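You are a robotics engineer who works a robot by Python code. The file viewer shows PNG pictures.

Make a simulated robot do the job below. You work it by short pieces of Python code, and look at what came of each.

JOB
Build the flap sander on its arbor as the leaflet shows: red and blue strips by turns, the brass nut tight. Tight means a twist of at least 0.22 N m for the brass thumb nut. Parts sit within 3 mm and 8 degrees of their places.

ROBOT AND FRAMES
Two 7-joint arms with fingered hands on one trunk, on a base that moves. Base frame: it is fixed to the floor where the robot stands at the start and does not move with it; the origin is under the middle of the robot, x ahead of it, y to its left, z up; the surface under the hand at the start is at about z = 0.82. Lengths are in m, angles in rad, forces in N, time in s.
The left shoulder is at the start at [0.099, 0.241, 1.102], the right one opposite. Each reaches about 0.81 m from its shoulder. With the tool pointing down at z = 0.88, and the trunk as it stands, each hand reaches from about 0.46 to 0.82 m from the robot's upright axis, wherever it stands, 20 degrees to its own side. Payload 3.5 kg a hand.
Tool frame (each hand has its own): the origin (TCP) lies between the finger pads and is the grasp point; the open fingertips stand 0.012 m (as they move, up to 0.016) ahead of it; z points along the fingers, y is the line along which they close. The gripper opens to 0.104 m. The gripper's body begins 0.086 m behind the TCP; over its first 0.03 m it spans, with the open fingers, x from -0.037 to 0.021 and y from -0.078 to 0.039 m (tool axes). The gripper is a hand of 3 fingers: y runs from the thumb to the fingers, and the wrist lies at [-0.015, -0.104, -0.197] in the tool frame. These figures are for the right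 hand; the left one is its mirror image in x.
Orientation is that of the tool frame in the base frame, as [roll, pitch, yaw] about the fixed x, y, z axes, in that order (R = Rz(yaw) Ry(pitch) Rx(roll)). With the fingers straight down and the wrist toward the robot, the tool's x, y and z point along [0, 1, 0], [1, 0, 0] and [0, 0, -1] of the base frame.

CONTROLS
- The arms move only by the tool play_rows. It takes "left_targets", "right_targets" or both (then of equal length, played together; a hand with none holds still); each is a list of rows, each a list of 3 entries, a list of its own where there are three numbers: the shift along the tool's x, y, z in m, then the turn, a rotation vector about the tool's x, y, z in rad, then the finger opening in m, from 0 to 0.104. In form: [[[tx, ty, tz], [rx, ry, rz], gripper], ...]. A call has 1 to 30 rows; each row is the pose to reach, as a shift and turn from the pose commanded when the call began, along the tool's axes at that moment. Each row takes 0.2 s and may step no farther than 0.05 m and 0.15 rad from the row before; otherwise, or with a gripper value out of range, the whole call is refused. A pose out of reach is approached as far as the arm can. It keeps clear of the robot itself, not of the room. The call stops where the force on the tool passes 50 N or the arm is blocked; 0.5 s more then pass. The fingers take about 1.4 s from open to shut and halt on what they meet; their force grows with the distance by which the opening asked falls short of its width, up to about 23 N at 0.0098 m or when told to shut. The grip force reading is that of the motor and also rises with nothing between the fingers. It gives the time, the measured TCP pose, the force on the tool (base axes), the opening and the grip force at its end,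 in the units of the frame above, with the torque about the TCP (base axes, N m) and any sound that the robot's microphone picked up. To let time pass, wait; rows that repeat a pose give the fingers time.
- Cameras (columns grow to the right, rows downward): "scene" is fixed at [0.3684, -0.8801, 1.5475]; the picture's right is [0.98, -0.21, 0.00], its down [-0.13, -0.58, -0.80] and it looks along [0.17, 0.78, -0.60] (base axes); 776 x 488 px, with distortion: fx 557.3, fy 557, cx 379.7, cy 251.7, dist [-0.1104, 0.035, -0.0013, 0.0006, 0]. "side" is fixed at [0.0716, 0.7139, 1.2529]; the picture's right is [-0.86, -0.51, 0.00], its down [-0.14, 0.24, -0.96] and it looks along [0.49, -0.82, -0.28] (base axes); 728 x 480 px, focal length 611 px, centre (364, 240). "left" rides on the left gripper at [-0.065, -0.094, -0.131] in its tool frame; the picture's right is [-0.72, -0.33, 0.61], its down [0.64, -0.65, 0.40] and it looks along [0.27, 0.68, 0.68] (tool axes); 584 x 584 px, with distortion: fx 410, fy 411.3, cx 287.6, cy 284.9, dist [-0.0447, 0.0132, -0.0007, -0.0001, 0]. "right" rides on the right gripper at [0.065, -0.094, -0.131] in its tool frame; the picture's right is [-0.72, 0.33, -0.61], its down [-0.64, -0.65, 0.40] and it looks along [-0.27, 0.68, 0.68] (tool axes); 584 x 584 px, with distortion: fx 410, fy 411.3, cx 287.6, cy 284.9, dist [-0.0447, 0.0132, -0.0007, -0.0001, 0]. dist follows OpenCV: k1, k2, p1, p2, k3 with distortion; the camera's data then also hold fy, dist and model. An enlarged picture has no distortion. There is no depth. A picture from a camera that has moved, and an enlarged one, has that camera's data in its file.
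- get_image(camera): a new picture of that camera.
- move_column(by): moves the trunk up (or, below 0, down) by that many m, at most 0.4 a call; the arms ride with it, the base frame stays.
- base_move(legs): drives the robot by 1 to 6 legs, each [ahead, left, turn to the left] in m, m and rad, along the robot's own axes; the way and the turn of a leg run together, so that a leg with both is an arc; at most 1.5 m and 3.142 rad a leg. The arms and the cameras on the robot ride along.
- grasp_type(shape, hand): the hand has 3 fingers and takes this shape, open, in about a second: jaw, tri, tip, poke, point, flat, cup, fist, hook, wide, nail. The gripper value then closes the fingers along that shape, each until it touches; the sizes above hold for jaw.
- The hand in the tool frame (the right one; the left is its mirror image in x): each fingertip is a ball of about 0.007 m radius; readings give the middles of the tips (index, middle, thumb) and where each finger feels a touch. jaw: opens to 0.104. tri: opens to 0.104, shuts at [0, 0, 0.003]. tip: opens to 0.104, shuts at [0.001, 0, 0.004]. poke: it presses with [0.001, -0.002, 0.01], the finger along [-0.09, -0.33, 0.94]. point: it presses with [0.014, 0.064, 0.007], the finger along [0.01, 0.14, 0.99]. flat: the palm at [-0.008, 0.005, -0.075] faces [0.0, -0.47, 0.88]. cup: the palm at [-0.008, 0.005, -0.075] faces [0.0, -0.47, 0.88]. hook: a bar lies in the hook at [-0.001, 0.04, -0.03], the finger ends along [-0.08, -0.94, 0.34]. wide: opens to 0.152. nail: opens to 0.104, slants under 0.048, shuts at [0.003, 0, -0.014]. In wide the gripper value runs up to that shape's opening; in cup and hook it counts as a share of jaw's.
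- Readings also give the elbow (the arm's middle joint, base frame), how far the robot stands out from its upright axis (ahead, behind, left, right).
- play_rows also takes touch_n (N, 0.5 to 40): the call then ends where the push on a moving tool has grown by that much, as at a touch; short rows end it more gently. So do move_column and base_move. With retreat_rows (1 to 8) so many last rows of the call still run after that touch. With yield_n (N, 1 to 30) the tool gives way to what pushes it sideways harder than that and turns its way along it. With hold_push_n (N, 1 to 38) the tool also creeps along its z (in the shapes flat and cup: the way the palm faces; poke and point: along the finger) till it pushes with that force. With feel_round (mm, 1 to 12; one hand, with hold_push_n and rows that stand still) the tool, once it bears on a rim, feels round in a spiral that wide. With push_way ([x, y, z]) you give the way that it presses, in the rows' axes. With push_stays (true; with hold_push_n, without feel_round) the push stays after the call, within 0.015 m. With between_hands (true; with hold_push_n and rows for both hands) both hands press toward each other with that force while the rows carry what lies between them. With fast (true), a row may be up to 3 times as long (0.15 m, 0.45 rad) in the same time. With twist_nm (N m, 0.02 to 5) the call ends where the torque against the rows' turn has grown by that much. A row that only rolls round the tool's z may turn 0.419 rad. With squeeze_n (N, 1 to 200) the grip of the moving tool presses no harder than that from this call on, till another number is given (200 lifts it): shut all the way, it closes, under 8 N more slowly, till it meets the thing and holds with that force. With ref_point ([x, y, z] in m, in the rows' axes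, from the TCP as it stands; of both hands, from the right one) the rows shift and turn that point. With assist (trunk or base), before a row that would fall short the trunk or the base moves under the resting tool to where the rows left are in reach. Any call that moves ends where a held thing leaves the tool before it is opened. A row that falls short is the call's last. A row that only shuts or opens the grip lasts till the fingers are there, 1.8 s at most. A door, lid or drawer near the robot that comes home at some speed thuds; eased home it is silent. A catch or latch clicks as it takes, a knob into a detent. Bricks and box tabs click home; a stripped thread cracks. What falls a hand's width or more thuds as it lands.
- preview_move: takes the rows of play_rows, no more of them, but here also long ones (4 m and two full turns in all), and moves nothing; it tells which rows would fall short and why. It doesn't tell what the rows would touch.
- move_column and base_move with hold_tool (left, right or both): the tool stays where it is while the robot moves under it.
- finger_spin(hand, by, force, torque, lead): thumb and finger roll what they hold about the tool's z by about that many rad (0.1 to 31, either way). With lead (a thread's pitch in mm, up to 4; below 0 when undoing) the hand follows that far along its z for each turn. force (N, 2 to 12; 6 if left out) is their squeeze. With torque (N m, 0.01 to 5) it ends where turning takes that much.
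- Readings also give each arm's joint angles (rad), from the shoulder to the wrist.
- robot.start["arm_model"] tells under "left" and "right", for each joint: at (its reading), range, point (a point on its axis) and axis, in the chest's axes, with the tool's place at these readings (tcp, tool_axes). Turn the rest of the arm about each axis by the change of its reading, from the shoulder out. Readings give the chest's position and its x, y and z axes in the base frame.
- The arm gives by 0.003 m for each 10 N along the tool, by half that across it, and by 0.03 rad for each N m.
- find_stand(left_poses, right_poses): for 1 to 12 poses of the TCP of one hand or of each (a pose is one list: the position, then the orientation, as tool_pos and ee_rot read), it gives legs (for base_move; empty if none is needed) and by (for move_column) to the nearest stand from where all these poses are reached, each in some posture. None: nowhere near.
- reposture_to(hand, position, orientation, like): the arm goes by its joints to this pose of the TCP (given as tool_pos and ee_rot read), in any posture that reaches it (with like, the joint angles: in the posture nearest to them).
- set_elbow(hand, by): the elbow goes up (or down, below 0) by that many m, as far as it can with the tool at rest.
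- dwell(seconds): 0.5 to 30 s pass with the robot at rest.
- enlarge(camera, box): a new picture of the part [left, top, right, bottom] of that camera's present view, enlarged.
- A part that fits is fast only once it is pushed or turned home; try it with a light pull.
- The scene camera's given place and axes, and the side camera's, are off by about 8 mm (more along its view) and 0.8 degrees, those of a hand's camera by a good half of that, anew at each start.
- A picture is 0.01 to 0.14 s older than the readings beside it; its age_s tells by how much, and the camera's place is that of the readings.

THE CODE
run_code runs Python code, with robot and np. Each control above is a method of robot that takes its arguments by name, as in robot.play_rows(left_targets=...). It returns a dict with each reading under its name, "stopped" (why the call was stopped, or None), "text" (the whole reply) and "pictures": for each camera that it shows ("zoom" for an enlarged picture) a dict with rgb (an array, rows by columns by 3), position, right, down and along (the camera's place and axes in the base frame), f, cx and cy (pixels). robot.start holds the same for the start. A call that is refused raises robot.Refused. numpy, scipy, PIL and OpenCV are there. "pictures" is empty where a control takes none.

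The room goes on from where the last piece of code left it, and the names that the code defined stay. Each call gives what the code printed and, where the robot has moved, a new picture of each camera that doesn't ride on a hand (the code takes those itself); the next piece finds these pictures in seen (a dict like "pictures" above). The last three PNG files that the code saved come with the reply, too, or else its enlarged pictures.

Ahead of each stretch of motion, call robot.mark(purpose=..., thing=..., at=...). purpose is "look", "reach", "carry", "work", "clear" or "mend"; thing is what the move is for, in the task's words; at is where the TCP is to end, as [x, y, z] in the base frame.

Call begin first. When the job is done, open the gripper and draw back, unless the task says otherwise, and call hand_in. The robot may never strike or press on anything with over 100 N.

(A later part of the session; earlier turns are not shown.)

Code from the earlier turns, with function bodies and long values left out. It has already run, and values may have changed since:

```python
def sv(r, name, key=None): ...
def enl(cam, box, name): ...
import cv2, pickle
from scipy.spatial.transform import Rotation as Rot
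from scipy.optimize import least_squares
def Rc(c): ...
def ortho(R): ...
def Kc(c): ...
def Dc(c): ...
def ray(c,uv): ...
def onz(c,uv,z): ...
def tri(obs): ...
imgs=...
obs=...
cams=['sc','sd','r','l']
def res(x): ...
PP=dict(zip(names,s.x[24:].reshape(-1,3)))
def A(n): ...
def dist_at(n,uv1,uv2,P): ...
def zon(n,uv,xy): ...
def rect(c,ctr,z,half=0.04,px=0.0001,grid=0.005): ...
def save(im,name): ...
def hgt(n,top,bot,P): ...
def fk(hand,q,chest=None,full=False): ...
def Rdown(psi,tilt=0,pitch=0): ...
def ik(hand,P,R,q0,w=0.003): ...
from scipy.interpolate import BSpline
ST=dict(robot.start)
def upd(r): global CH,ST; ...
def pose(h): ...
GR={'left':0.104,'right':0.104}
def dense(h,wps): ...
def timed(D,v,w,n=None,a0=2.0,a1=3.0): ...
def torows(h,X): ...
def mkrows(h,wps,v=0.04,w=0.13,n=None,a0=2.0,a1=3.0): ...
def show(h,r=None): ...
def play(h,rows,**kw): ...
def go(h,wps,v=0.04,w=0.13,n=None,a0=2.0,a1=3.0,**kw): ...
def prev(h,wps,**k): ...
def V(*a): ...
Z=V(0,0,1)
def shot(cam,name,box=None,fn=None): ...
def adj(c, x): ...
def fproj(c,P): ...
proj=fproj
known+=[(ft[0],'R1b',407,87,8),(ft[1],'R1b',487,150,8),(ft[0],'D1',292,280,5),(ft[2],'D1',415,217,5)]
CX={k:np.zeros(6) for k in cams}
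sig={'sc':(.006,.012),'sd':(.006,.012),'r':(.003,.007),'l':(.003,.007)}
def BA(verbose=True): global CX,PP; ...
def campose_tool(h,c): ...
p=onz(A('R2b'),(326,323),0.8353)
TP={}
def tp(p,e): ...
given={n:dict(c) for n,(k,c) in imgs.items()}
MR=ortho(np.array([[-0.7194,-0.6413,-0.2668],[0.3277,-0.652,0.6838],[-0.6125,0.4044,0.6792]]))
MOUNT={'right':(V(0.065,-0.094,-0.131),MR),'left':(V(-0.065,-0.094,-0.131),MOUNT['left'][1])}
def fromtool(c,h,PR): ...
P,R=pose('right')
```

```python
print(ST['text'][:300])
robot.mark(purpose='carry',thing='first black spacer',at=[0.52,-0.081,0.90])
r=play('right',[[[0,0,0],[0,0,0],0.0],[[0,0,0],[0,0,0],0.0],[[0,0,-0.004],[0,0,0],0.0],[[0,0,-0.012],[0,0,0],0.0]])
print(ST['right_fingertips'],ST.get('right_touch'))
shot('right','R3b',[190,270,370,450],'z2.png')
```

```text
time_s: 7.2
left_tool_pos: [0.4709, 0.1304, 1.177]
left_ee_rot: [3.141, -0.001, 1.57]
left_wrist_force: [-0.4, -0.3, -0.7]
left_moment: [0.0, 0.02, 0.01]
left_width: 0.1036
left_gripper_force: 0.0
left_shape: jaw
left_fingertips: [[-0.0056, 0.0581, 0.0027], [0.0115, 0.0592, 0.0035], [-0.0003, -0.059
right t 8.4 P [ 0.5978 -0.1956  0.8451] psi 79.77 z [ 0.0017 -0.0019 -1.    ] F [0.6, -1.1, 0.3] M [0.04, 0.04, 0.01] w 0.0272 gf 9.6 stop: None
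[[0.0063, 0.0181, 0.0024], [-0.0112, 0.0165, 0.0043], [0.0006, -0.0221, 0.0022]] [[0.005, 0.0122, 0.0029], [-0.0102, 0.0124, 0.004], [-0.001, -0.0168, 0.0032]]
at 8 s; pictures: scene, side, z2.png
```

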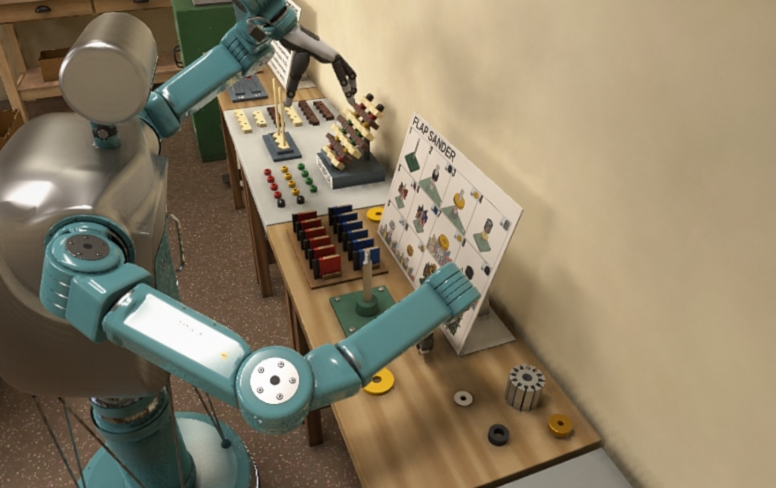

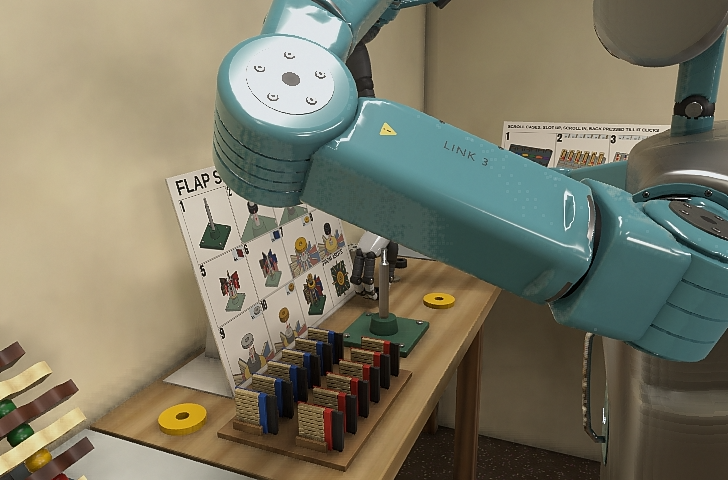

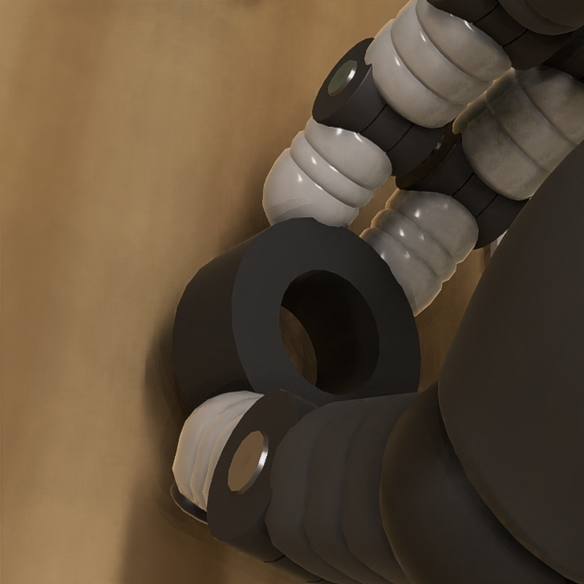

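```python
ARB=V(0.5195,-0.0808,0.971)
R=Rdown(30); off=V(-0.004,-0.002,0)
T=V(ARB[0],ARB[1],0.993)-R@off
go('right',[(V(0.595,-0.193,0.97),Rdown(70)),(V(0.56,-0.135,1.015),Rdown(45)),(T+0.015*Z,R),(T,R)],v=0.035)
shot('right','R4',fn='z1.png'); shot('right','R4b',[150,270,370,490],'z2.png'); shot('scene','S4',[325,205,415,295],'z3.png')
```

```text
right t 11.2 P [ 0.5203 -0.0797  0.9961] psi 30.61 z [-0.0031  0.004  -1.    ] F [0.2, 1.0, -0.6] M [0.0, -0.01, -0.02] w 0.0255 gf 10.1 stop: None
at 11 s; pictures: scene, side, z1.png, z2.png, z3.png
```

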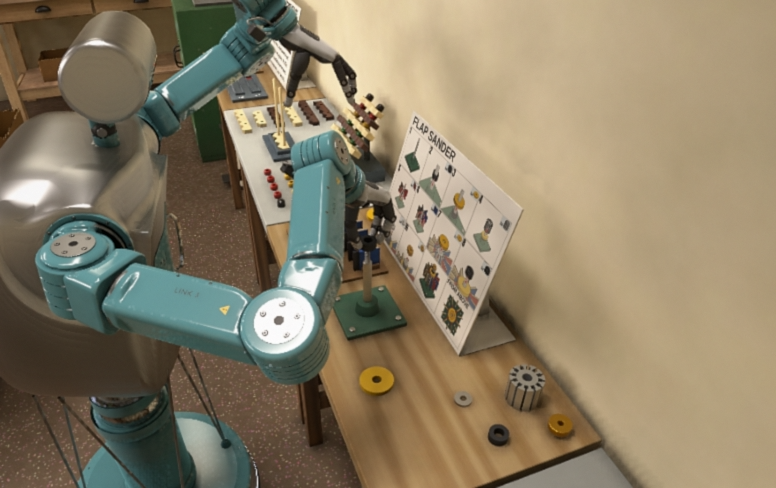

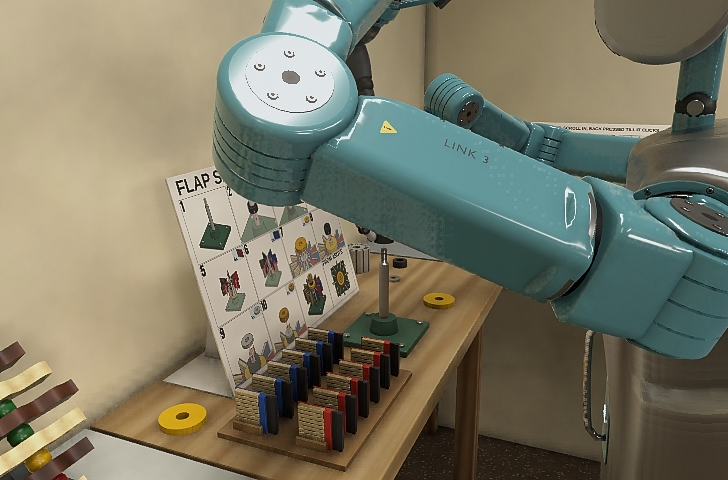

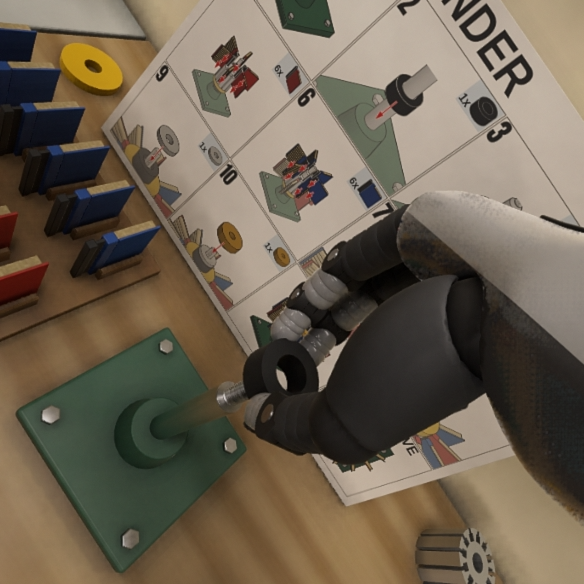

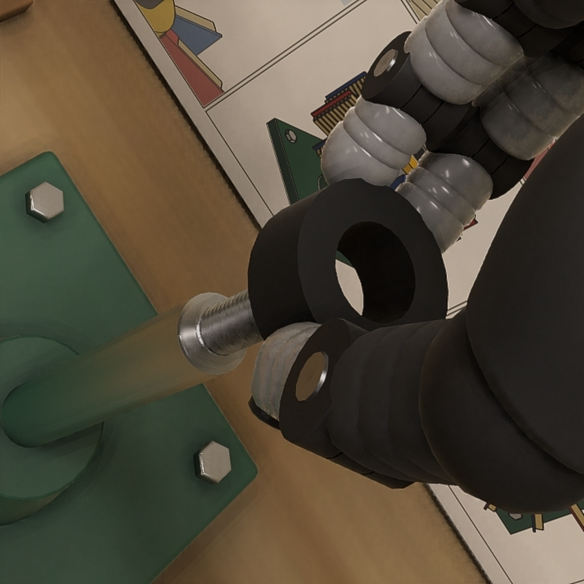

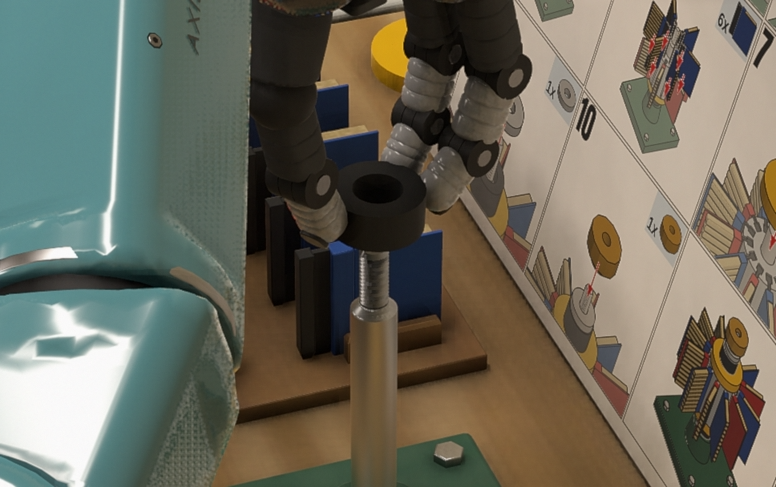

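```python
from scipy.ndimage import map_coordinates, gaussian_filter
c=shot('right','R4a',[20,310,280,570],'z1.png')
print('cam-derived',campose_tool('right',imgs['R4b'][1])[0],campose_tool('right',c)[0],'reading',pose('right')[0], 'fk',fk('right',ST['right_joint angles'])[0])
print(ST['right_fingertips'],ST.get('right_touch'))
def circ(C,r,n=72,a0=0,a1=360,R=np.eye(3)):
    a=np.radians(np.linspace(a0,a1,n,endpoint=(a1-a0)<360)); return np.array(C)+np.c_[r*np.cos(a),r*np.sin(a),0*a]@R.T
def overlay(c,curves,fn,col=(0,255,0)):
    im=c['rgb'].copy()
    for P in curves:
        for u,v in proj(c,P):
            if abs(u)<5000 and abs(v)<5000: cv2.circle(im,(int(round(u*8)),int(round(v*8))),6,col,-1,cv2.LINE_AA,3)
    if fn: save(im,fn)
    return im
shot('side','D4',[345,215,425,295],'z2.png')
p,e=tri([(A('R4b'),V(375,272)),(A('S4'),V(378,188))]); print('ring top',p,e)
p2,e=tri([(A('R4b'),V(210,332)),(A('S4'),V(373.5,313))]); print('shoulder',p2,e)
```

```text
cam-derived [ 0.5211 -0.0795  0.9969] [ 0.5211 -0.0795  0.9969] reading [ 0.5203 -0.0797  0.9961] fk [ 0.5208 -0.0788  0.9947]
[[0.0046, 0.0173, 0.0032], [-0.0111, 0.0172, 0.0034], [-0.0006, -0.0216, 0.0029]] [[0.0053, 0.0115, 0.0025], [-0.0107, 0.0126, 0.0044], [-0.0007, -0.0175, 0.0038]]
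ring top [ 0.5204 -0.083   0.9969] [array([-4.3,  4.2]), array([ 2. , -2.3])]
shoulder [ 0.5196 -0.0812  0.9447] [array([-5.9,  5.1]), array([ 3.4, -2.9])]
at 11 s; pictures: z1.png, z2.png
```

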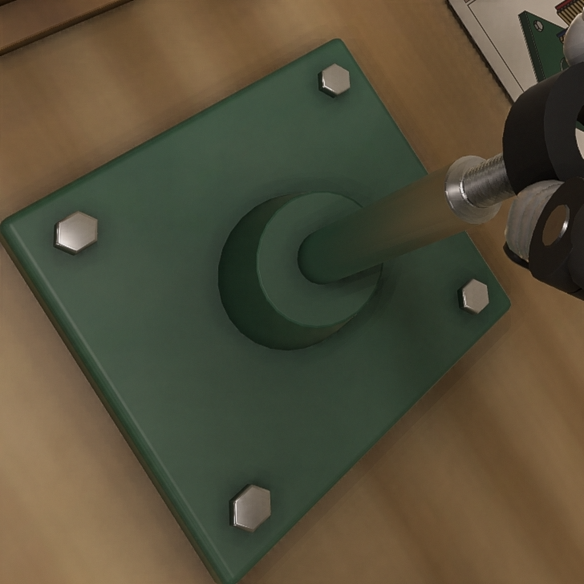

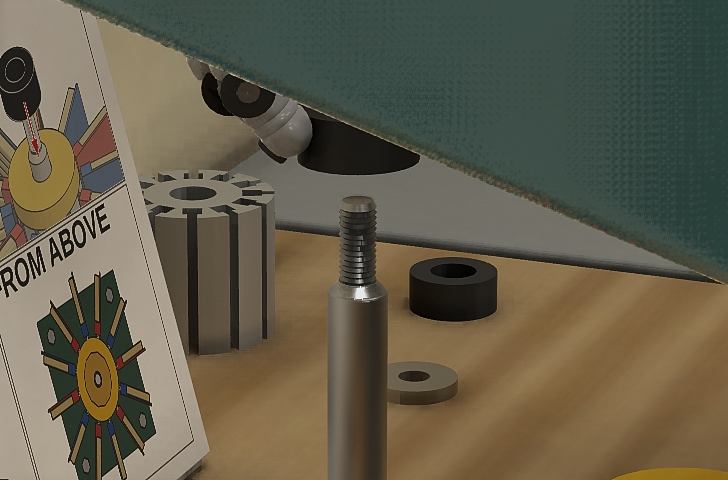

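```python
shot('scene','S4b',[325,165,415,265])
P,R=pose('right')
ax=np.array([P+R@V(-0.004,-0.002,-s) for s in np.arange(0,0.111,0.01)])
overlay(A('S4b'),[ax],'z1.png')
shot('left','L4',fn='z2.png')
overlay(A('R4'),[ax],'z3.png')
```

```text
at 11 s; pictures: z1.png, z2.png, z3.png
```

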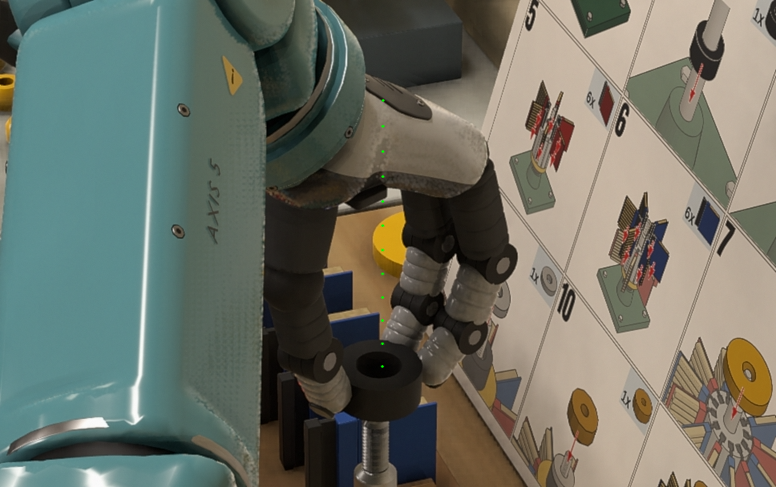

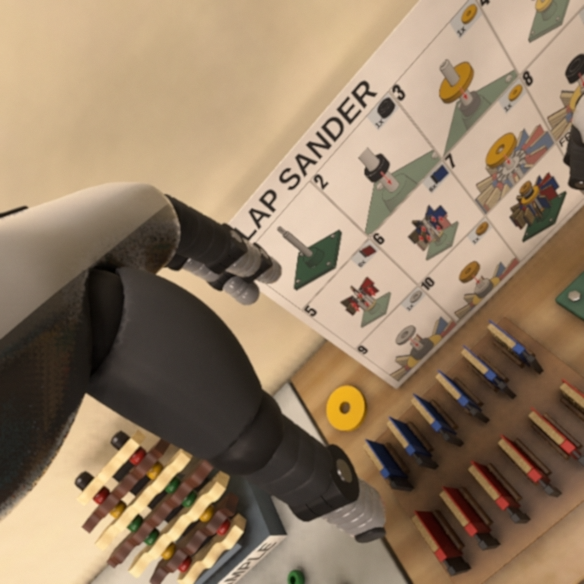

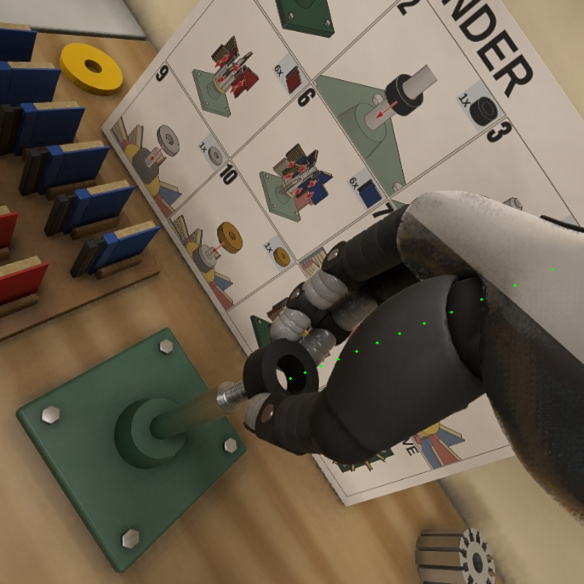

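```python
P,R=pose('right'); Rv=Rdown(30.6)
Q=P+V(-0.0008,0.002,0)
go('right',[(Q-0.006*Z,Rv),(Q-0.02*Z,Rv),(V(Q[0],Q[1],0.906),Rv)],v=0.012,a0=1,a1=1,touch_n=5)
print(ST['right_fingertips'],ST.get('right_touch'))
shot('scene','S5',[325,205,415,305],'z3.png')
```

```text
right t 15.3 P [ 0.52   -0.0767  0.9033] psi 30.21 z [-0.0001  0.0034 -1.    ] F [-0.3, -1.0, -0.5] M [-0.04, -0.02, 0.0] w 0.0254 gf 10.3 stop: None
[[0.0053, 0.0181, 0.0031], [-0.0096, 0.0175, 0.0047], [-0.0005, -0.0228, 0.0024]] [[0.0039, 0.0121, 0.0032], [-0.0087, 0.013, 0.0036], [-0.0022, -0.0173, 0.0033]]
at 15 s; pictures: scene, side, z3.png
```

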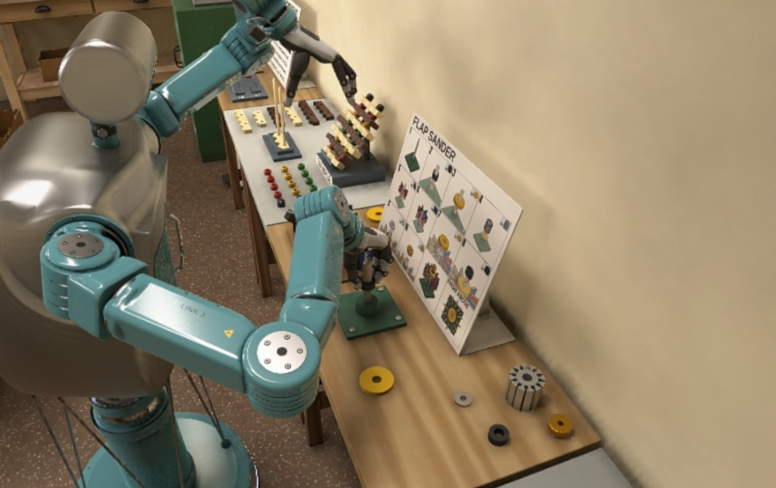

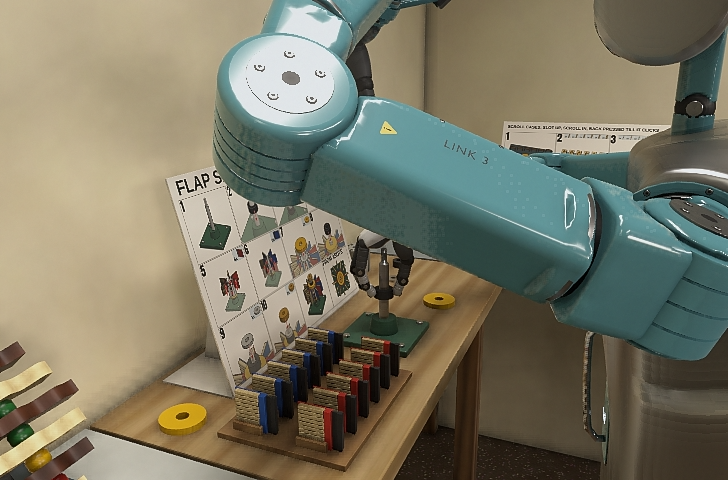

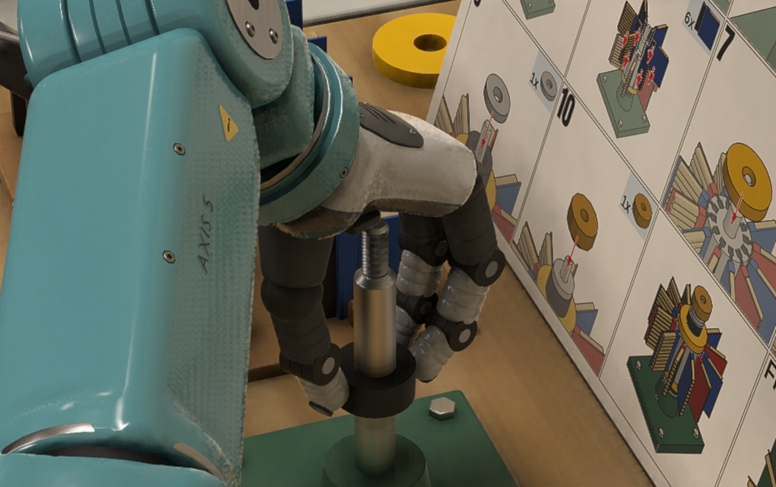

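```python
CMD={'right':(V(0.5201,-0.0772,0.9035),pose('right')[1]),'left':pose('left')}
def dense(h,wps):
    P0,R0_=CMD[h]; C=[np.r_[P0,0,0,0,GR[h]]]
    for w in wps:
        P,R,g=(list(w)+[None,None])[:3]
        C.append(np.r_[P,Rot.from_matrix(R0_.T@R).as_rotvec() if R is not None else C[-1][3:6], g if g is not None else C[-1][6]])
    C=np.array(C); k=min(2,len(C)-1); n=len(C)
    t=np.r_[[0]*k,np.linspace(0,1,n-k+1),[1]*k]
    return BSpline(t,C,k)(np.linspace(0,1,1500))
def torows(h,X):
    P0,R0_=CMD[h]
    return [[(R0_.T@(x[:3]-P0)).tolist(),x[3:6].tolist(),float(np.clip(x[6],0,0.104))] for x in X]
LOG=[]
def after(h,rows,r):
    P0,R0_=CMD[h]
    if r['stopped']: CMD[h]=pose(h)
    else: CMD[h]=(P0+R0_@np.array(rows[-1][0]),R0_@Rot.from_rotvec(rows[-1][1]).as_matrix())
    GR[h]=rows[-1][2]; show(h); P,R=pose(h)
    print('   read-cmd mm',np.round(1000*(P-CMD[h][0]),1),'mrad',np.round(1000*Rot.from_matrix(R@CMD[h][1].T).as_rotvec(),1), 'sound' ,[l for l in r['text'].split('\n') if 'sound' in l or 'heard' in l])
    LOG.append((h,ST['time_s'],CMD[h],pose(h)))
def play(h,rows,**kw):
    ST.pop(h+'_touch',None)
    r=upd(robot.play_rows(**{h+'_targets':rows},**kw)); after(h,rows,r); return r
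def still(g,n=1): return [[[0,0,0],[0,0,0],g]]*n
def shot(cam,name,box=None,fn=None):
    r=robot.enlarge(camera=cam,box=[int(b) for b in box]) if box is not None else robot.get_image(camera=cam)
    c=dict(list(r['pictures'].values())[0]); k={'scene':'sc','side':'sd','left':'l','right':'r'}[cam]
    if k in 'lr':
        given[name]=dict(c); TP[name]=pose(cam); STOP[name]=(k,ST['time_s']); CP[name]=CMD[cam]
        c=avgcam(c,cam,TP[name])
    imgs[name]=(k,c)
    if fn: save(c['rgb'],fn)
    return c
def avgcam(c,h,PR):
    t=fromtool(c,h,PR); t['position']=(t['position']+np.array(c['position']))/2
    t['right'],t['down'],t['along']=ortho(Rc(t)+Rc(c)); return t
STOP={};CP={}
for n,(k,c) in list(imgs.items()):
    if k not in 'lr': continue
    if n in TP:
        STOP[n]=(k,0 if k=='l' or not n[:2] in('R1','R2') else {'R1':3.4,'R2':6.0}[n[:2]])
        imgs[n]=(k,avgcam(given[n],'right' if k=='r' else 'left',TP[n]))
    elif n.startswith('R4'):
        TP[n]=(V(0.5203,-0.0797,0.9961),campose_tool('right',c)[1]); given[n]=c; STOP[n]=(k,11.2); imgs[n]=(k,avgcam(c,'right',TP[n]))
robot.mark(purpose='clear',thing='first black spacer',at=[0.55,-0.13,0.93])
play('right',still(0.05))
fl=V(0.501,-0.2566,0.83); R=Rdown(30); T=V(fl[0],fl[1],0.836)+0.0025*R[:,0]
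robot.mark(purpose='reach',thing='lower yellow flange',at=T.tolist())
P=CMD['right'][0]
go('right',[(P+0.02*Z-0.005*R[:,0],R,0.065),(P+0.03*Z-0.06*R[:,0],R,0.078),(T+0.075*Z,R),(T+0.02*Z,R),(T,R)],v=0.032,a1=5)
shot('right','R6',fn='z1.png'); shot('scene','S6',[325,235,415,335],'z3.png')
```

```text
right t 16.7 P [ 0.52   -0.0766  0.9032] psi 30.21 z [-0.0001  0.0034 -1.    ] F [0.0, 0.1, -0.2] M [-0.02, 0.03, 0.0] w 0.0485 gf 0.2 stop: None
   read-cmd mm [-0.1  0.6 -0.3] mrad [0. 0. 0.] sound []
right t 19.5 P [ 0.4986 -0.2564  0.8372] psi 30.21 z [-0.0011 -0.0053 -1.    ] F [0.2, -0.3, -0.3] M [0.02, -0.01, 0.0] w 0.08 gf 0.2 stop: None
   read-cmd mm [-1.2 -2.   1.2] mrad [-5.3  1.1  3.6] sound []
at 20 s; pictures: scene, side, z1.png, z3.png
```

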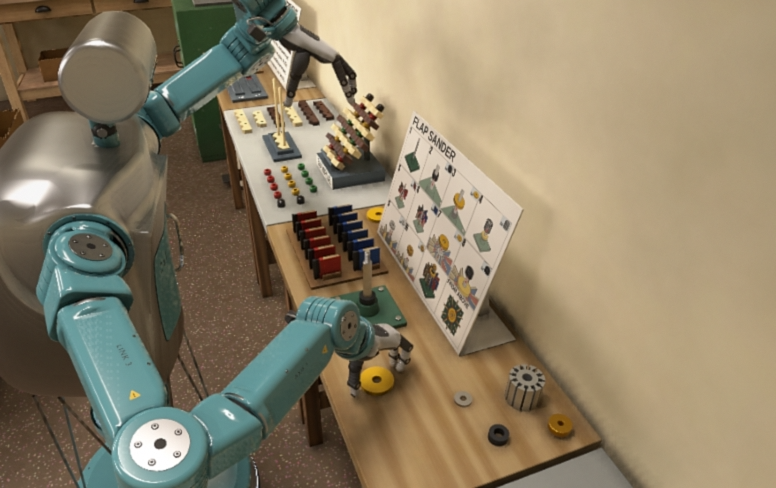

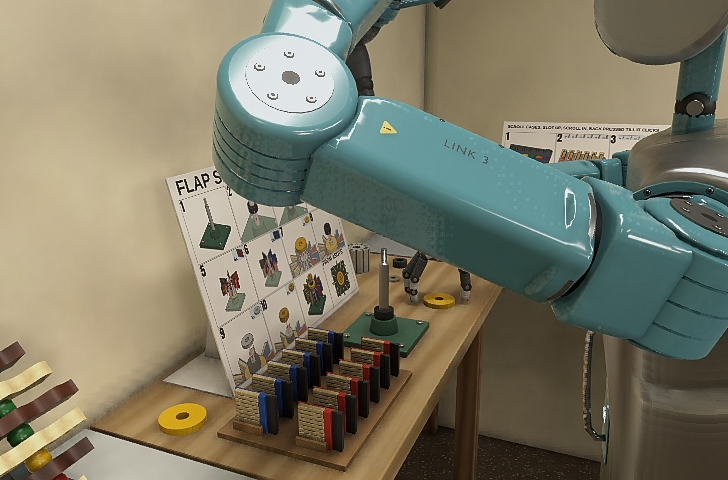

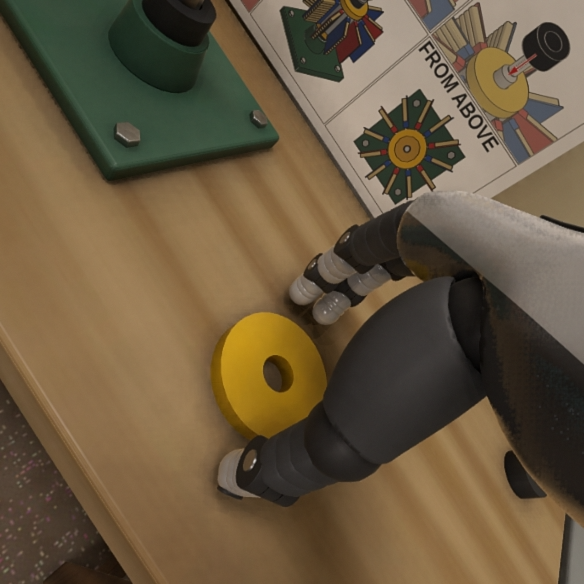

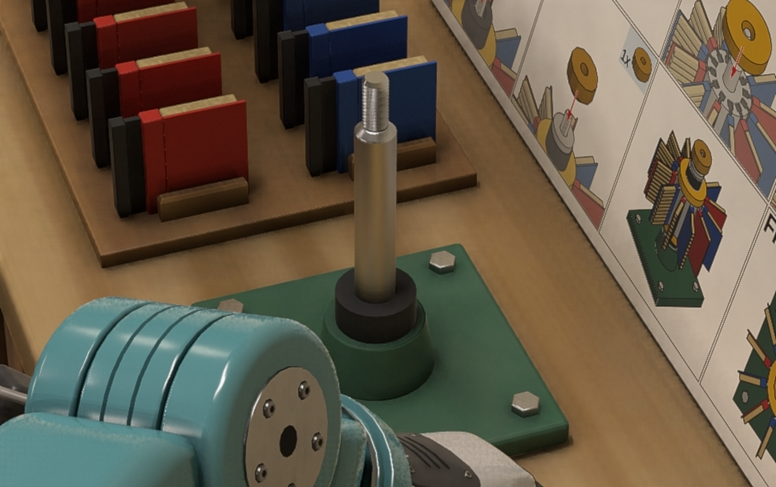

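```python
def camT(name):
    k,c=imgs[name]; h='right' if k=='r' else 'left'
    return adj(fromtool(c,h,(np.zeros(3),np.eye(3))),CX[k])
shot('right','R6b',[190,270,370,450],'z1.png'); shot('right','R6c',[345,85,475,215],'z2.png'); shot('right','R6a',[90,0,290,200],'z3.png')
P,R=pose('right')
print(ST['right_fingertips'], proj(camT('R6b'),np.array(ST['right_fingertips'])))
```

```text
[[0.0059, 0.0458, 0.0034], [-0.0108, 0.0456, 0.004], [-0.0015, -0.0473, 0.0034]] [[369.7124  72.5954]
 [439.6694 139.6299]
 [167.9289 659.4035]]
at 20 s; pictures: z1.png, z2.png, z3.png
```

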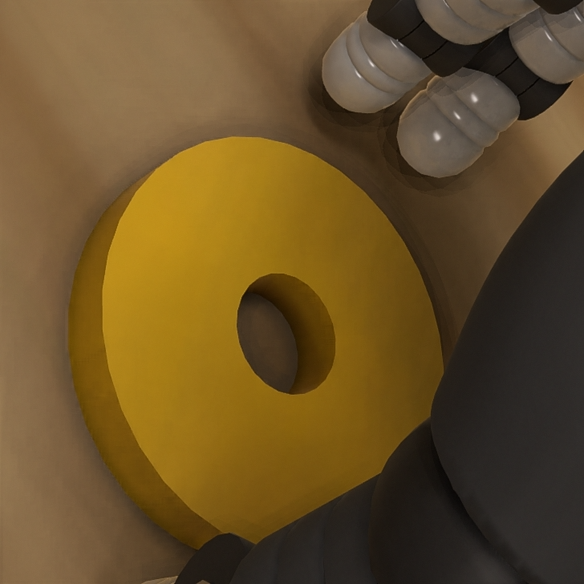

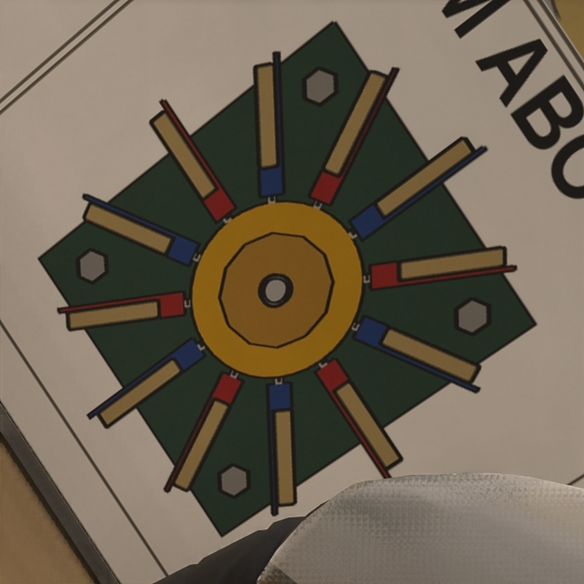

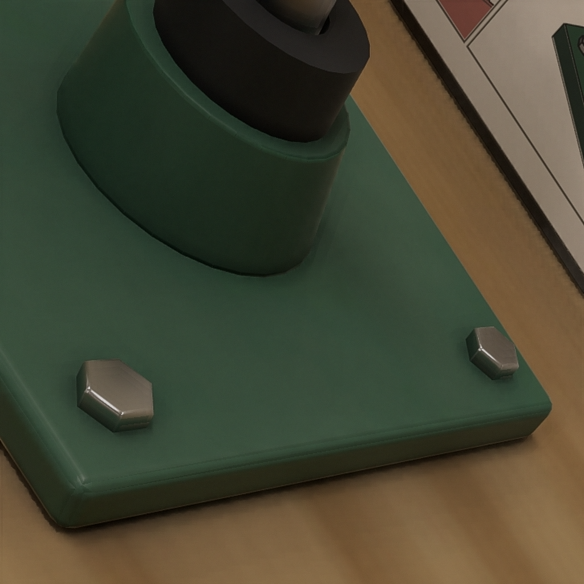

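```python
obs['b1']+=[('R4a',475,296),('R6a',494,349)]; obs['b2']+=[('R4a',252,508),('R6a',116,389)]; obs['b3']+=[('R4a',335,80)]; obs['b4']+=[('R4a',77,232)]
obs['fl1']+=[('R6b',286,333)]
known=[k for k in known if k[1]=='D1']
toolobs=[(V(0.006,0.0347,0.0039),'R1b',407,87,5),(V(-0.0113,0.0352,0.0043),'R1b',487,150,5),(V(0.0058,0.0305,0.0044),'R2b',332,143,5),(V(-0.0111,0.0305,0.0035),'R2b',413,207,5),(V(0.0059,0.0458,0.0034),'R6b',363,73,5),(V(-0.0108,0.0456,0.004),'R6b',440,134,5)]
SX={}
def stopadj(c,x,P):
    c2=dict(c); R=Rot.from_rotvec(x[3:]).as_matrix()
    c2['position']=P+R@(c['position']-P)+x[:3]
    for a in('right','down','along'): c2[a]=R@c[a]
    return c2
def A(n,cx=None,sx=None):
    cx=cx or CX; sx=sx or SX
    k,c=imgs[n]; c=adj(c,cx[k])
    if n in STOP and STOP[n] in sx: c=stopadj(c,sx[STOP[n]],TP[n][0])
    return c
from scipy.sparse import lil_matrix
def BA(verbose=True):
    global CX,PP,SX
    names=list(obs)
    P0=np.array([PP[n] if n in PP else tri([(A(i),np.array([u,v],float)) for i,u,v in obs[n]])[0] for n in names])
    used=sorted({o[0] for n in names for o in obs[n]}|{k[1] for k in known})
    stops=sorted({STOP[i] for i in used if i in STOP}); ns=len(stops); b=24+6*ns
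    tc={i:fromtool(imgs[i][1],'right' if imgs[i][0]=='r' else 'left',(np.zeros(3),np.eye(3))) for i in {t[1] for t in toolobs}}
    def res(x):
        cx={k:x[6*i:6*i+6] for i,k in enumerate(cams)}; sx={s:x[24+6*i:30+6*i] for i,s in enumerate(stops)}; P=x[b:].reshape(-1,3); o=[]
        for k in cams: o+=list(cx[k][:3]/sig[k][0])+list(cx[k][3:]/sig[k][1])
        for s in stops: o+=list(sx[s][:3]/0.0007)+list(sx[s][3:]/0.002)
        cc={i:A(i,cx,sx) for i in used}
        for n,p in zip(names,P):
            for i,u,v in obs[n]:
                c=cc[i]; d=np.linalg.norm(p-c['position']); sg=np.hypot(0.8,0.0001*c['f']/d)
                o+=list((fproj(c,p)[0]-[u,v])/sg)
        for p,i,u,v,sg in known: o+=list((fproj(cc[i],p)[0]-[u,v])/sg)
        for p,i,u,v,sg in toolobs: o+=list((fproj(adj(tc[i],cx[imgs[i][0]]),p)[0]-[u,v])/sg)
        return np.array(o)
    s=least_squares(res,np.r_[np.concatenate([CX[k] for k in cams]),np.concatenate([SX.get(t,np.zeros(6)) for t in stops]),P0.ravel()],x_scale=0.01,max_nfev=12)
    CX={k:s.x[6*i:6*i+6] for i,k in enumerate(cams)}; SX.update({t:s.x[24+6*i:30+6*i] for i,t in enumerate(stops)}); PP.update(dict(zip(names,s.x[b:].reshape(-1,3))))
    sd=np.sqrt(np.diag(np.linalg.inv(s.jac.T@s.jac)))
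    if verbose:
        for i,k in enumerate(cams): print(k,CX[k],sd[6*i:6*i+6])
        for t in stops: print(t,SX[t])
        print('rms',np.sqrt(np.mean(s.fun[b:]**2)),'max',np.abs(s.fun[b:]).max(),'known',s.fun[len(s.fun)-2*len(known)-2*len(toolobs):])
        for j,n in enumerate(names): print(n,PP[n],sd[b+3*j:b+3+3*j])
BA()
c=A('R6b'); ct=camT('R6b'); X=Rc(c)@(PP['fl1']-c['position']); print('flange in tool',ct['position']+Rc(ct).T@X)
```

```text
sc [-0.006  -0.0066  0.0016  0.0141  0.0078 -0.0077] [0.0031 0.0028 0.0027 0.0027 0.003  0.0027]
sd [-0.0016 -0.0064  0.0016 -0.0038 -0.0094  0.0038] [0.0029 0.0026 0.0028 0.0025 0.0028 0.0027]
r [-0.0003 -0.0015 -0.0061  0.0041 -0.007   0.0094] [0.0006 0.0006 0.0009 0.0025 0.0027 0.0025]
l [-0.0002  0.0003  0.0023  0.0001  0.0012 -0.0014] [0.0021 0.0019 0.0017 0.0041 0.004  0.0036]
('l', 0) [ 0.0001  0.0001 -0.0001 -0.0002  0.0001  0.    ]
('r', 0) [-0.0003 -0.0001  0.0002 -0.0012 -0.0001  0.0004]
('r', 3.4) [-0.0004 -0.0006 -0.0001 -0.0001 -0.     -0.0001]
('r', 6.0) [-0.0001  0.0002  0.0003  0.0003  0.0008  0.0007]
('r', 11.2) [-0.0004  0.0002 -0.0001  0.0005  0.0006 -0.0004]
('r', 19.5) [ 0.0011  0.0001  0.0002  0.0006  0.0001 -0.0007]
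rms 0.39047113867853817 max 1.2556003059874157 known [ 0.4941 -1.0276 -0.1027 -0.493  -0.1286 -0.059  -0.3244  0.7967 -0.0824 -0.5129  0.3415 -0.1748  0.5521 -0.5712 -0.5877  0.715 ]
tip [ 0.5202 -0.0812  0.9715] [0.0006 0.0005 0.0007]
b1 [ 0.5717 -0.1199  0.8366] [0.0006 0.0005 0.0007]
b2 [ 0.4808 -0.1329  0.8367] [0.0006 0.0005 0.0007]
b3 [ 0.5589 -0.029   0.8366] [0.0007 0.0006 0.0008]
fl1 [ 0.5012 -0.2559  0.8299] [0.0007 0.0006 0.0008]
sp1 [ 0.6012 -0.1985  0.8352] [0.0007 0.0006 0.0009]
sp2 [ 0.6618 -0.4044  0.8352] [0.001  0.0009 0.0011]
wash [ 0.6329 -0.3216  0.826 ] [0.0009 0.0007 0.001 ]
hub [ 0.7317 -0.3384  0.871 ] [0.001  0.0009 0.001 ]
fl2 [0.6164 0.2594 0.8302] [0.0013 0.0012 0.0013]
rk_pp [0.5881 0.0344 0.8286] [0.0008 0.0009 0.001 ]
r6 [0.4626 0.2217 0.8789] [0.0012 0.0011 0.0012]
b6 [0.5469 0.2346 0.879 ] [0.0012 0.0011 0.0012]
bl1 [0.5735 0.0518 0.8786] [0.0008 0.0008 0.0009]
r1 [0.4888 0.0397 0.8781] [0.0008 0.0008 0.0008]
b4 [ 0.4679 -0.0417  0.8367] [0.0007 0.0006 0.0008]
flange in tool [-0.0015  0.0005  0.0078]
at 20 s; pictures: none, as the robot has not moved
```

```python
r=play('right',[[[0,-0.0005,0.002],[0,0,0],0.072],[[0,-0.0007,0.0033],[0,0,0],0.066],[[0,-0.0007,0.0033],[0,0,0],0.0]]+[[[0,-0.0007,0.0033],[0,0,0],0.0]]*2,squeeze_n=10)
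print(ST['right_fingertips'],ST.get('right_touch'))
shot('right','R7b',[190,270,370,450],'z1.png')
```

```text
right t 22.5 P [ 0.4993 -0.2556  0.8382] psi 30.15 z [ 0.0035 -0.0049 -1.    ] F [0.3, -0.2, 7.8] M [-0.02, 0.08, -0.05] w 0.0401 gf 8.6 stop: None
   read-cmd mm [ 0.2 -0.8  5.5] mrad [-4.9 -3.5  2.6] sound []
[[0.0058, 0.0243, 0.0027], [-0.0102, 0.0263, 0.0043], [-0.0001, -0.0303, 0.0031]] [[0.0056, 0.0236, 0.0102], [-0.0088, 0.0234, 0.0107], [-0.002, -0.0306, 0.0104]]
at 22 s; pictures: scene, side, z1.png
```

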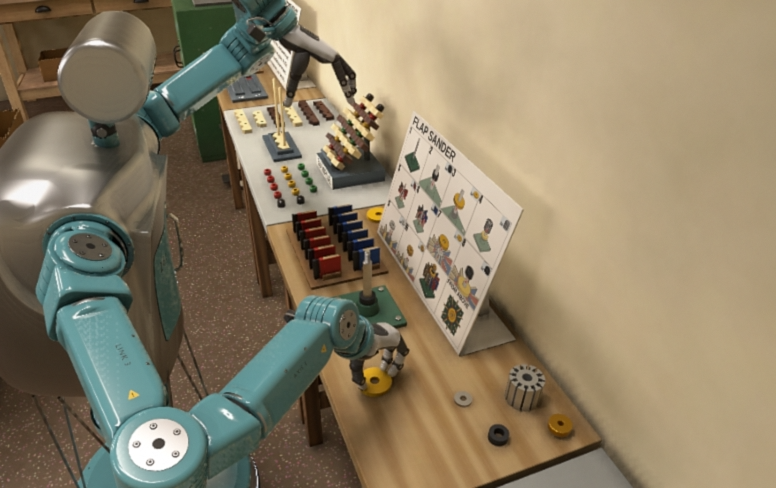

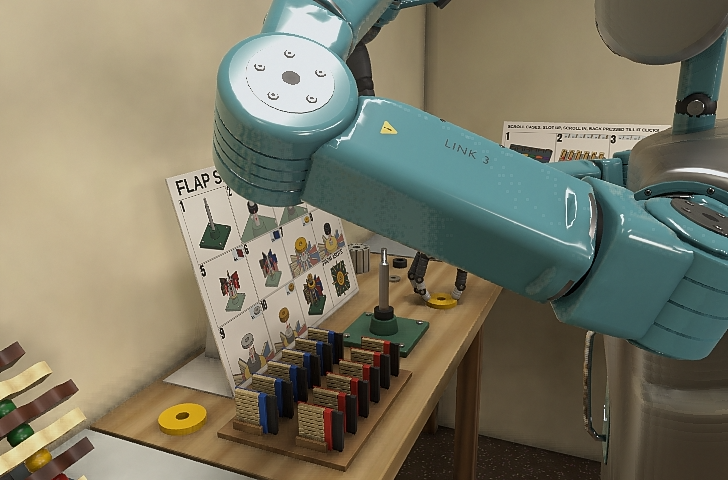

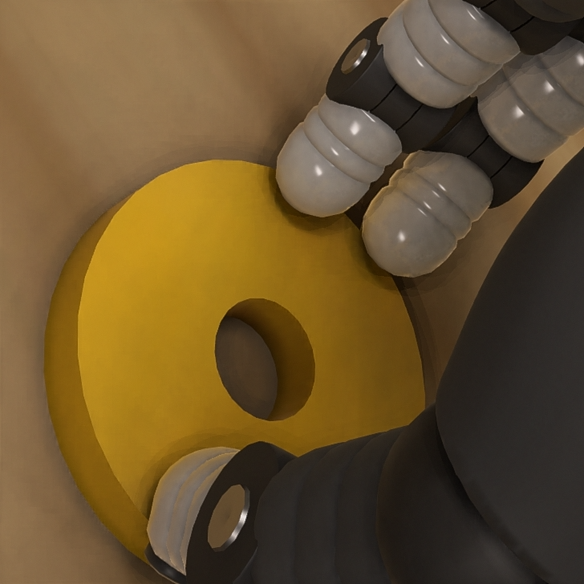

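```python
robot.mark(purpose='mend',thing='lower yellow flange',at=[0.4995,-0.255,0.831])
r=play('right',[[[0,0,-0.004],[0,0,0],0.05],[[0,0,-0.004],[0,0,0],0.072]]+still(0.072,1))
r=play('right',[[[0,0,0.002*i],[0,0,0],0.072] for i in range(1,5)],touch_n=3)
print(ST['right_fingertips'],ST.get('right_touch'))
shot('right','R8b',[190,270,370,450],'z1.png'); shot('side','D8',[400,260,480,320],'z2.png')
```

```text
right t 23.9 P [ 0.499  -0.2557  0.8345] psi 30.26 z [ 0.0006 -0.0043 -1.    ] F [-0.6, -0.3, -0.5] M [0.01, -0.05, 0.0] w 0.073 gf 0.0 stop: None
   read-cmd mm [-0.1 -0.9  1.8] mrad [-4.3 -0.6  4.6] sound []
right t 25.1 P [ 0.4993 -0.2535  0.8323] psi 30.26 z [ 0.0025 -0.0032 -1.    ] F [-0.5, -0.4, 1.2] M [0.02, -0.04, 0.01] w 0.0723 gf 0.1 stop: stopped in row 4 (right hand): the force on the tool changed by as much as was asked; the commanded pose now lies on the row's line, as far along as the tool got
   read-cmd mm [0. 0. 0.] mrad [0. 0. 0.] sound []
[[0.0057, 0.0435, 0.0041], [-0.011, 0.0437, 0.0037], [0.0003, -0.0442, 0.0029]] [None, [-0.0067, 0.0431, 0.0119], None]
at 25 s; pictures: scene, side, z1.png, z2.png
```

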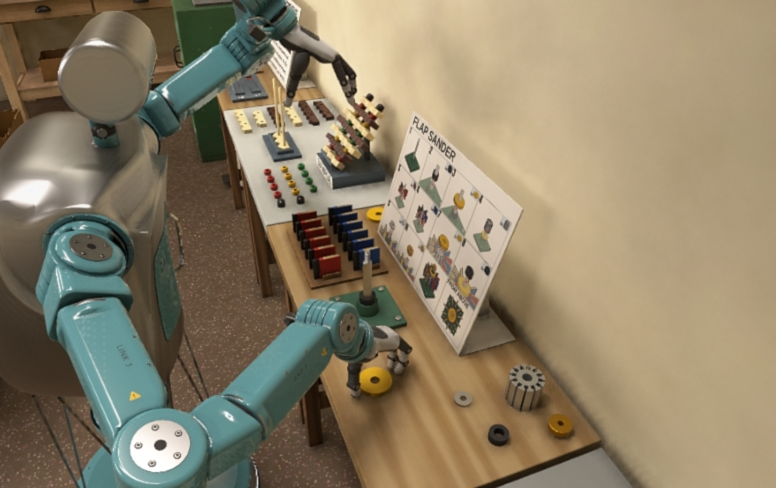

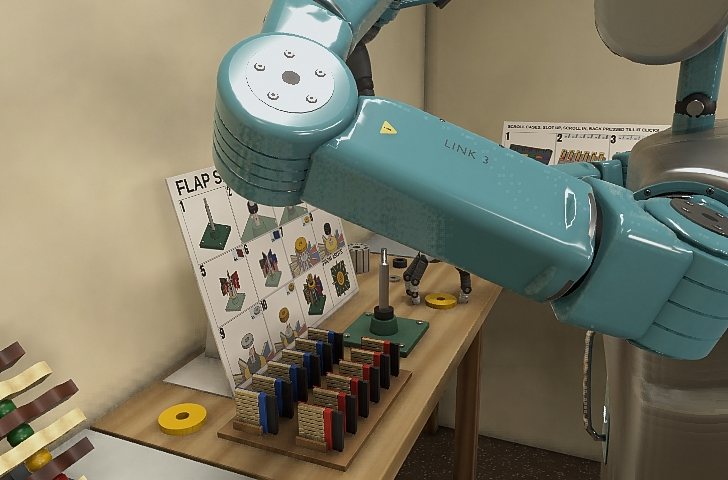

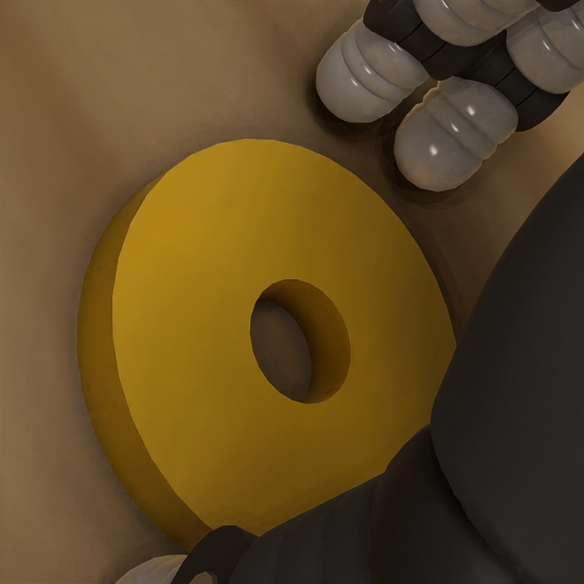

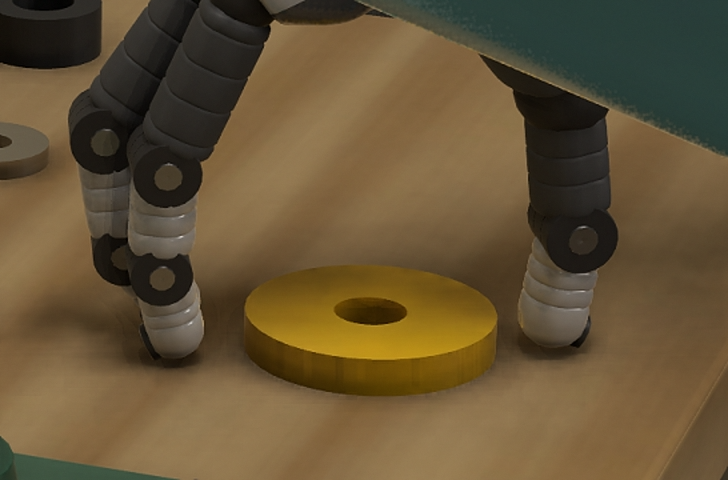

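```python
r=play('right',still(0.072,3)+still(0.0,3),hold_push_n=5,squeeze_n=6)
print(ST['text'].split('\n')[0]); print(ST['right_fingertips'],ST.get('right_touch'))
shot('right','R9b',[190,270,370,450],'z1.png'); shot('side','D9',[400,260,480,320],'z2.png')
```

```text
right t 27.1 P [ 0.4987 -0.2545  0.8331] psi 30.26 z [ 0.006  -0.0011 -1.    ] F [1.2, 0.3, 4.5] M [0.08, -0.08, 0.0] w 0.0538 gf 0.1 stop: None
   read-cmd mm [-0.6 -1.   0.8] mrad [ 2.  -3.5  0. ] sound []
time_s: 27.1
[[0.0063, 0.0329, 0.0037], [-0.0111, 0.0321, 0.0039], [-0.0006, -0.0371, 0.0035]] [[0.0101, 0.0339, 0.0113], [-0.008, 0.0282, 0.0079], [0.0018, -0.0357, 0.0068]]
at 27 s; pictures: scene, side, z1.png, z2.png
```

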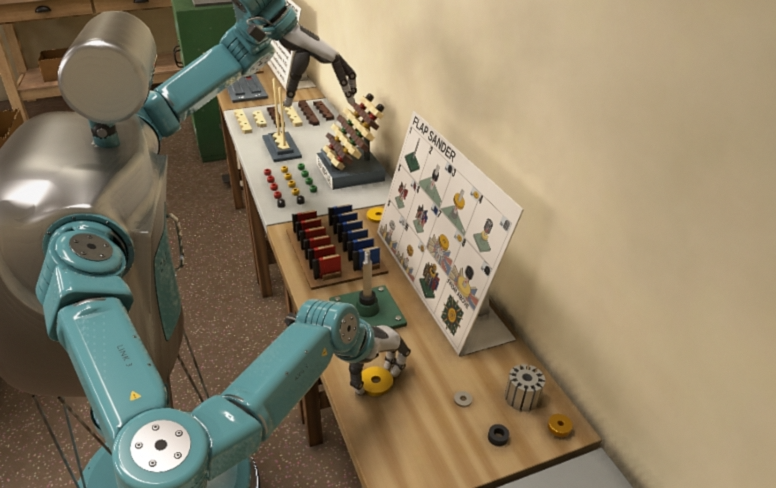

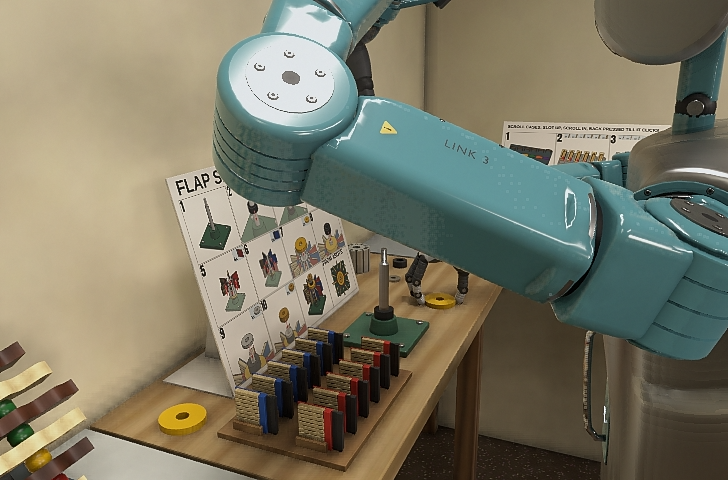

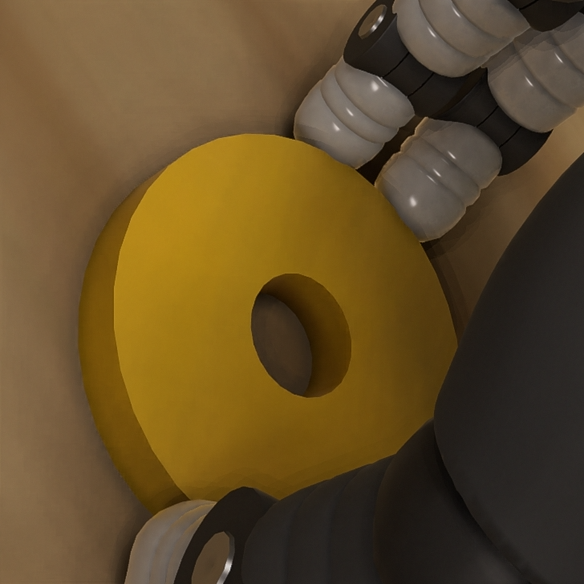

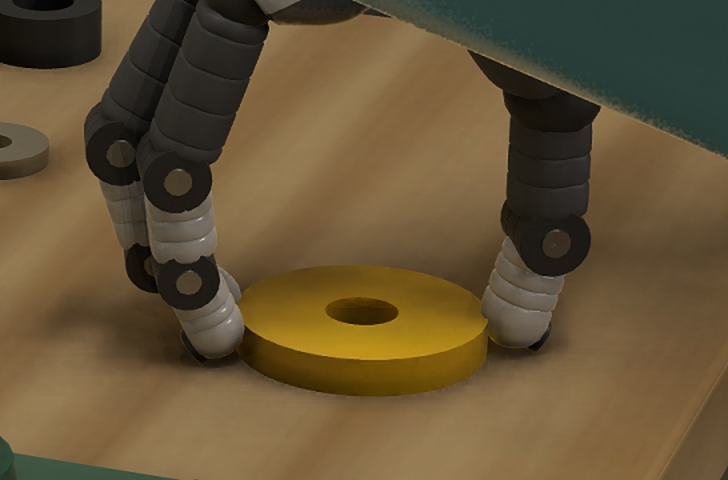

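```python
r=play('right',still(0.0,4),hold_push_n=5,squeeze_n=4)
print(ST['right_fingertips'],ST.get('right_touch'))
shot('right','R9b',[190,270,370,450],'z1.png'); shot('side','D9',[400,260,480,320],'z2.png')
```

```text
right t 28.1 P [ 0.4994 -0.2543  0.8325] psi 30.32 z [ 0.0056 -0.0025 -1.    ] F [0.2, 0.3, 3.7] M [0.07, -0.1, -0.02] w 0.0515 gf 3.9 stop: None
   read-cmd mm [ 0.1 -0.8  0.2] mrad [ 0.6 -3.1  1. ] sound []
[[0.0057, 0.0323, 0.0038], [-0.0111, 0.0321, 0.0039], [0.0002, -0.0347, 0.003]] [[0.0087, 0.031, 0.0089], [-0.0081, 0.0286, 0.0082], [-0.0001, -0.0304, 0.0033]]
at 28 s; pictures: scene, side, z1.png, z2.png
```

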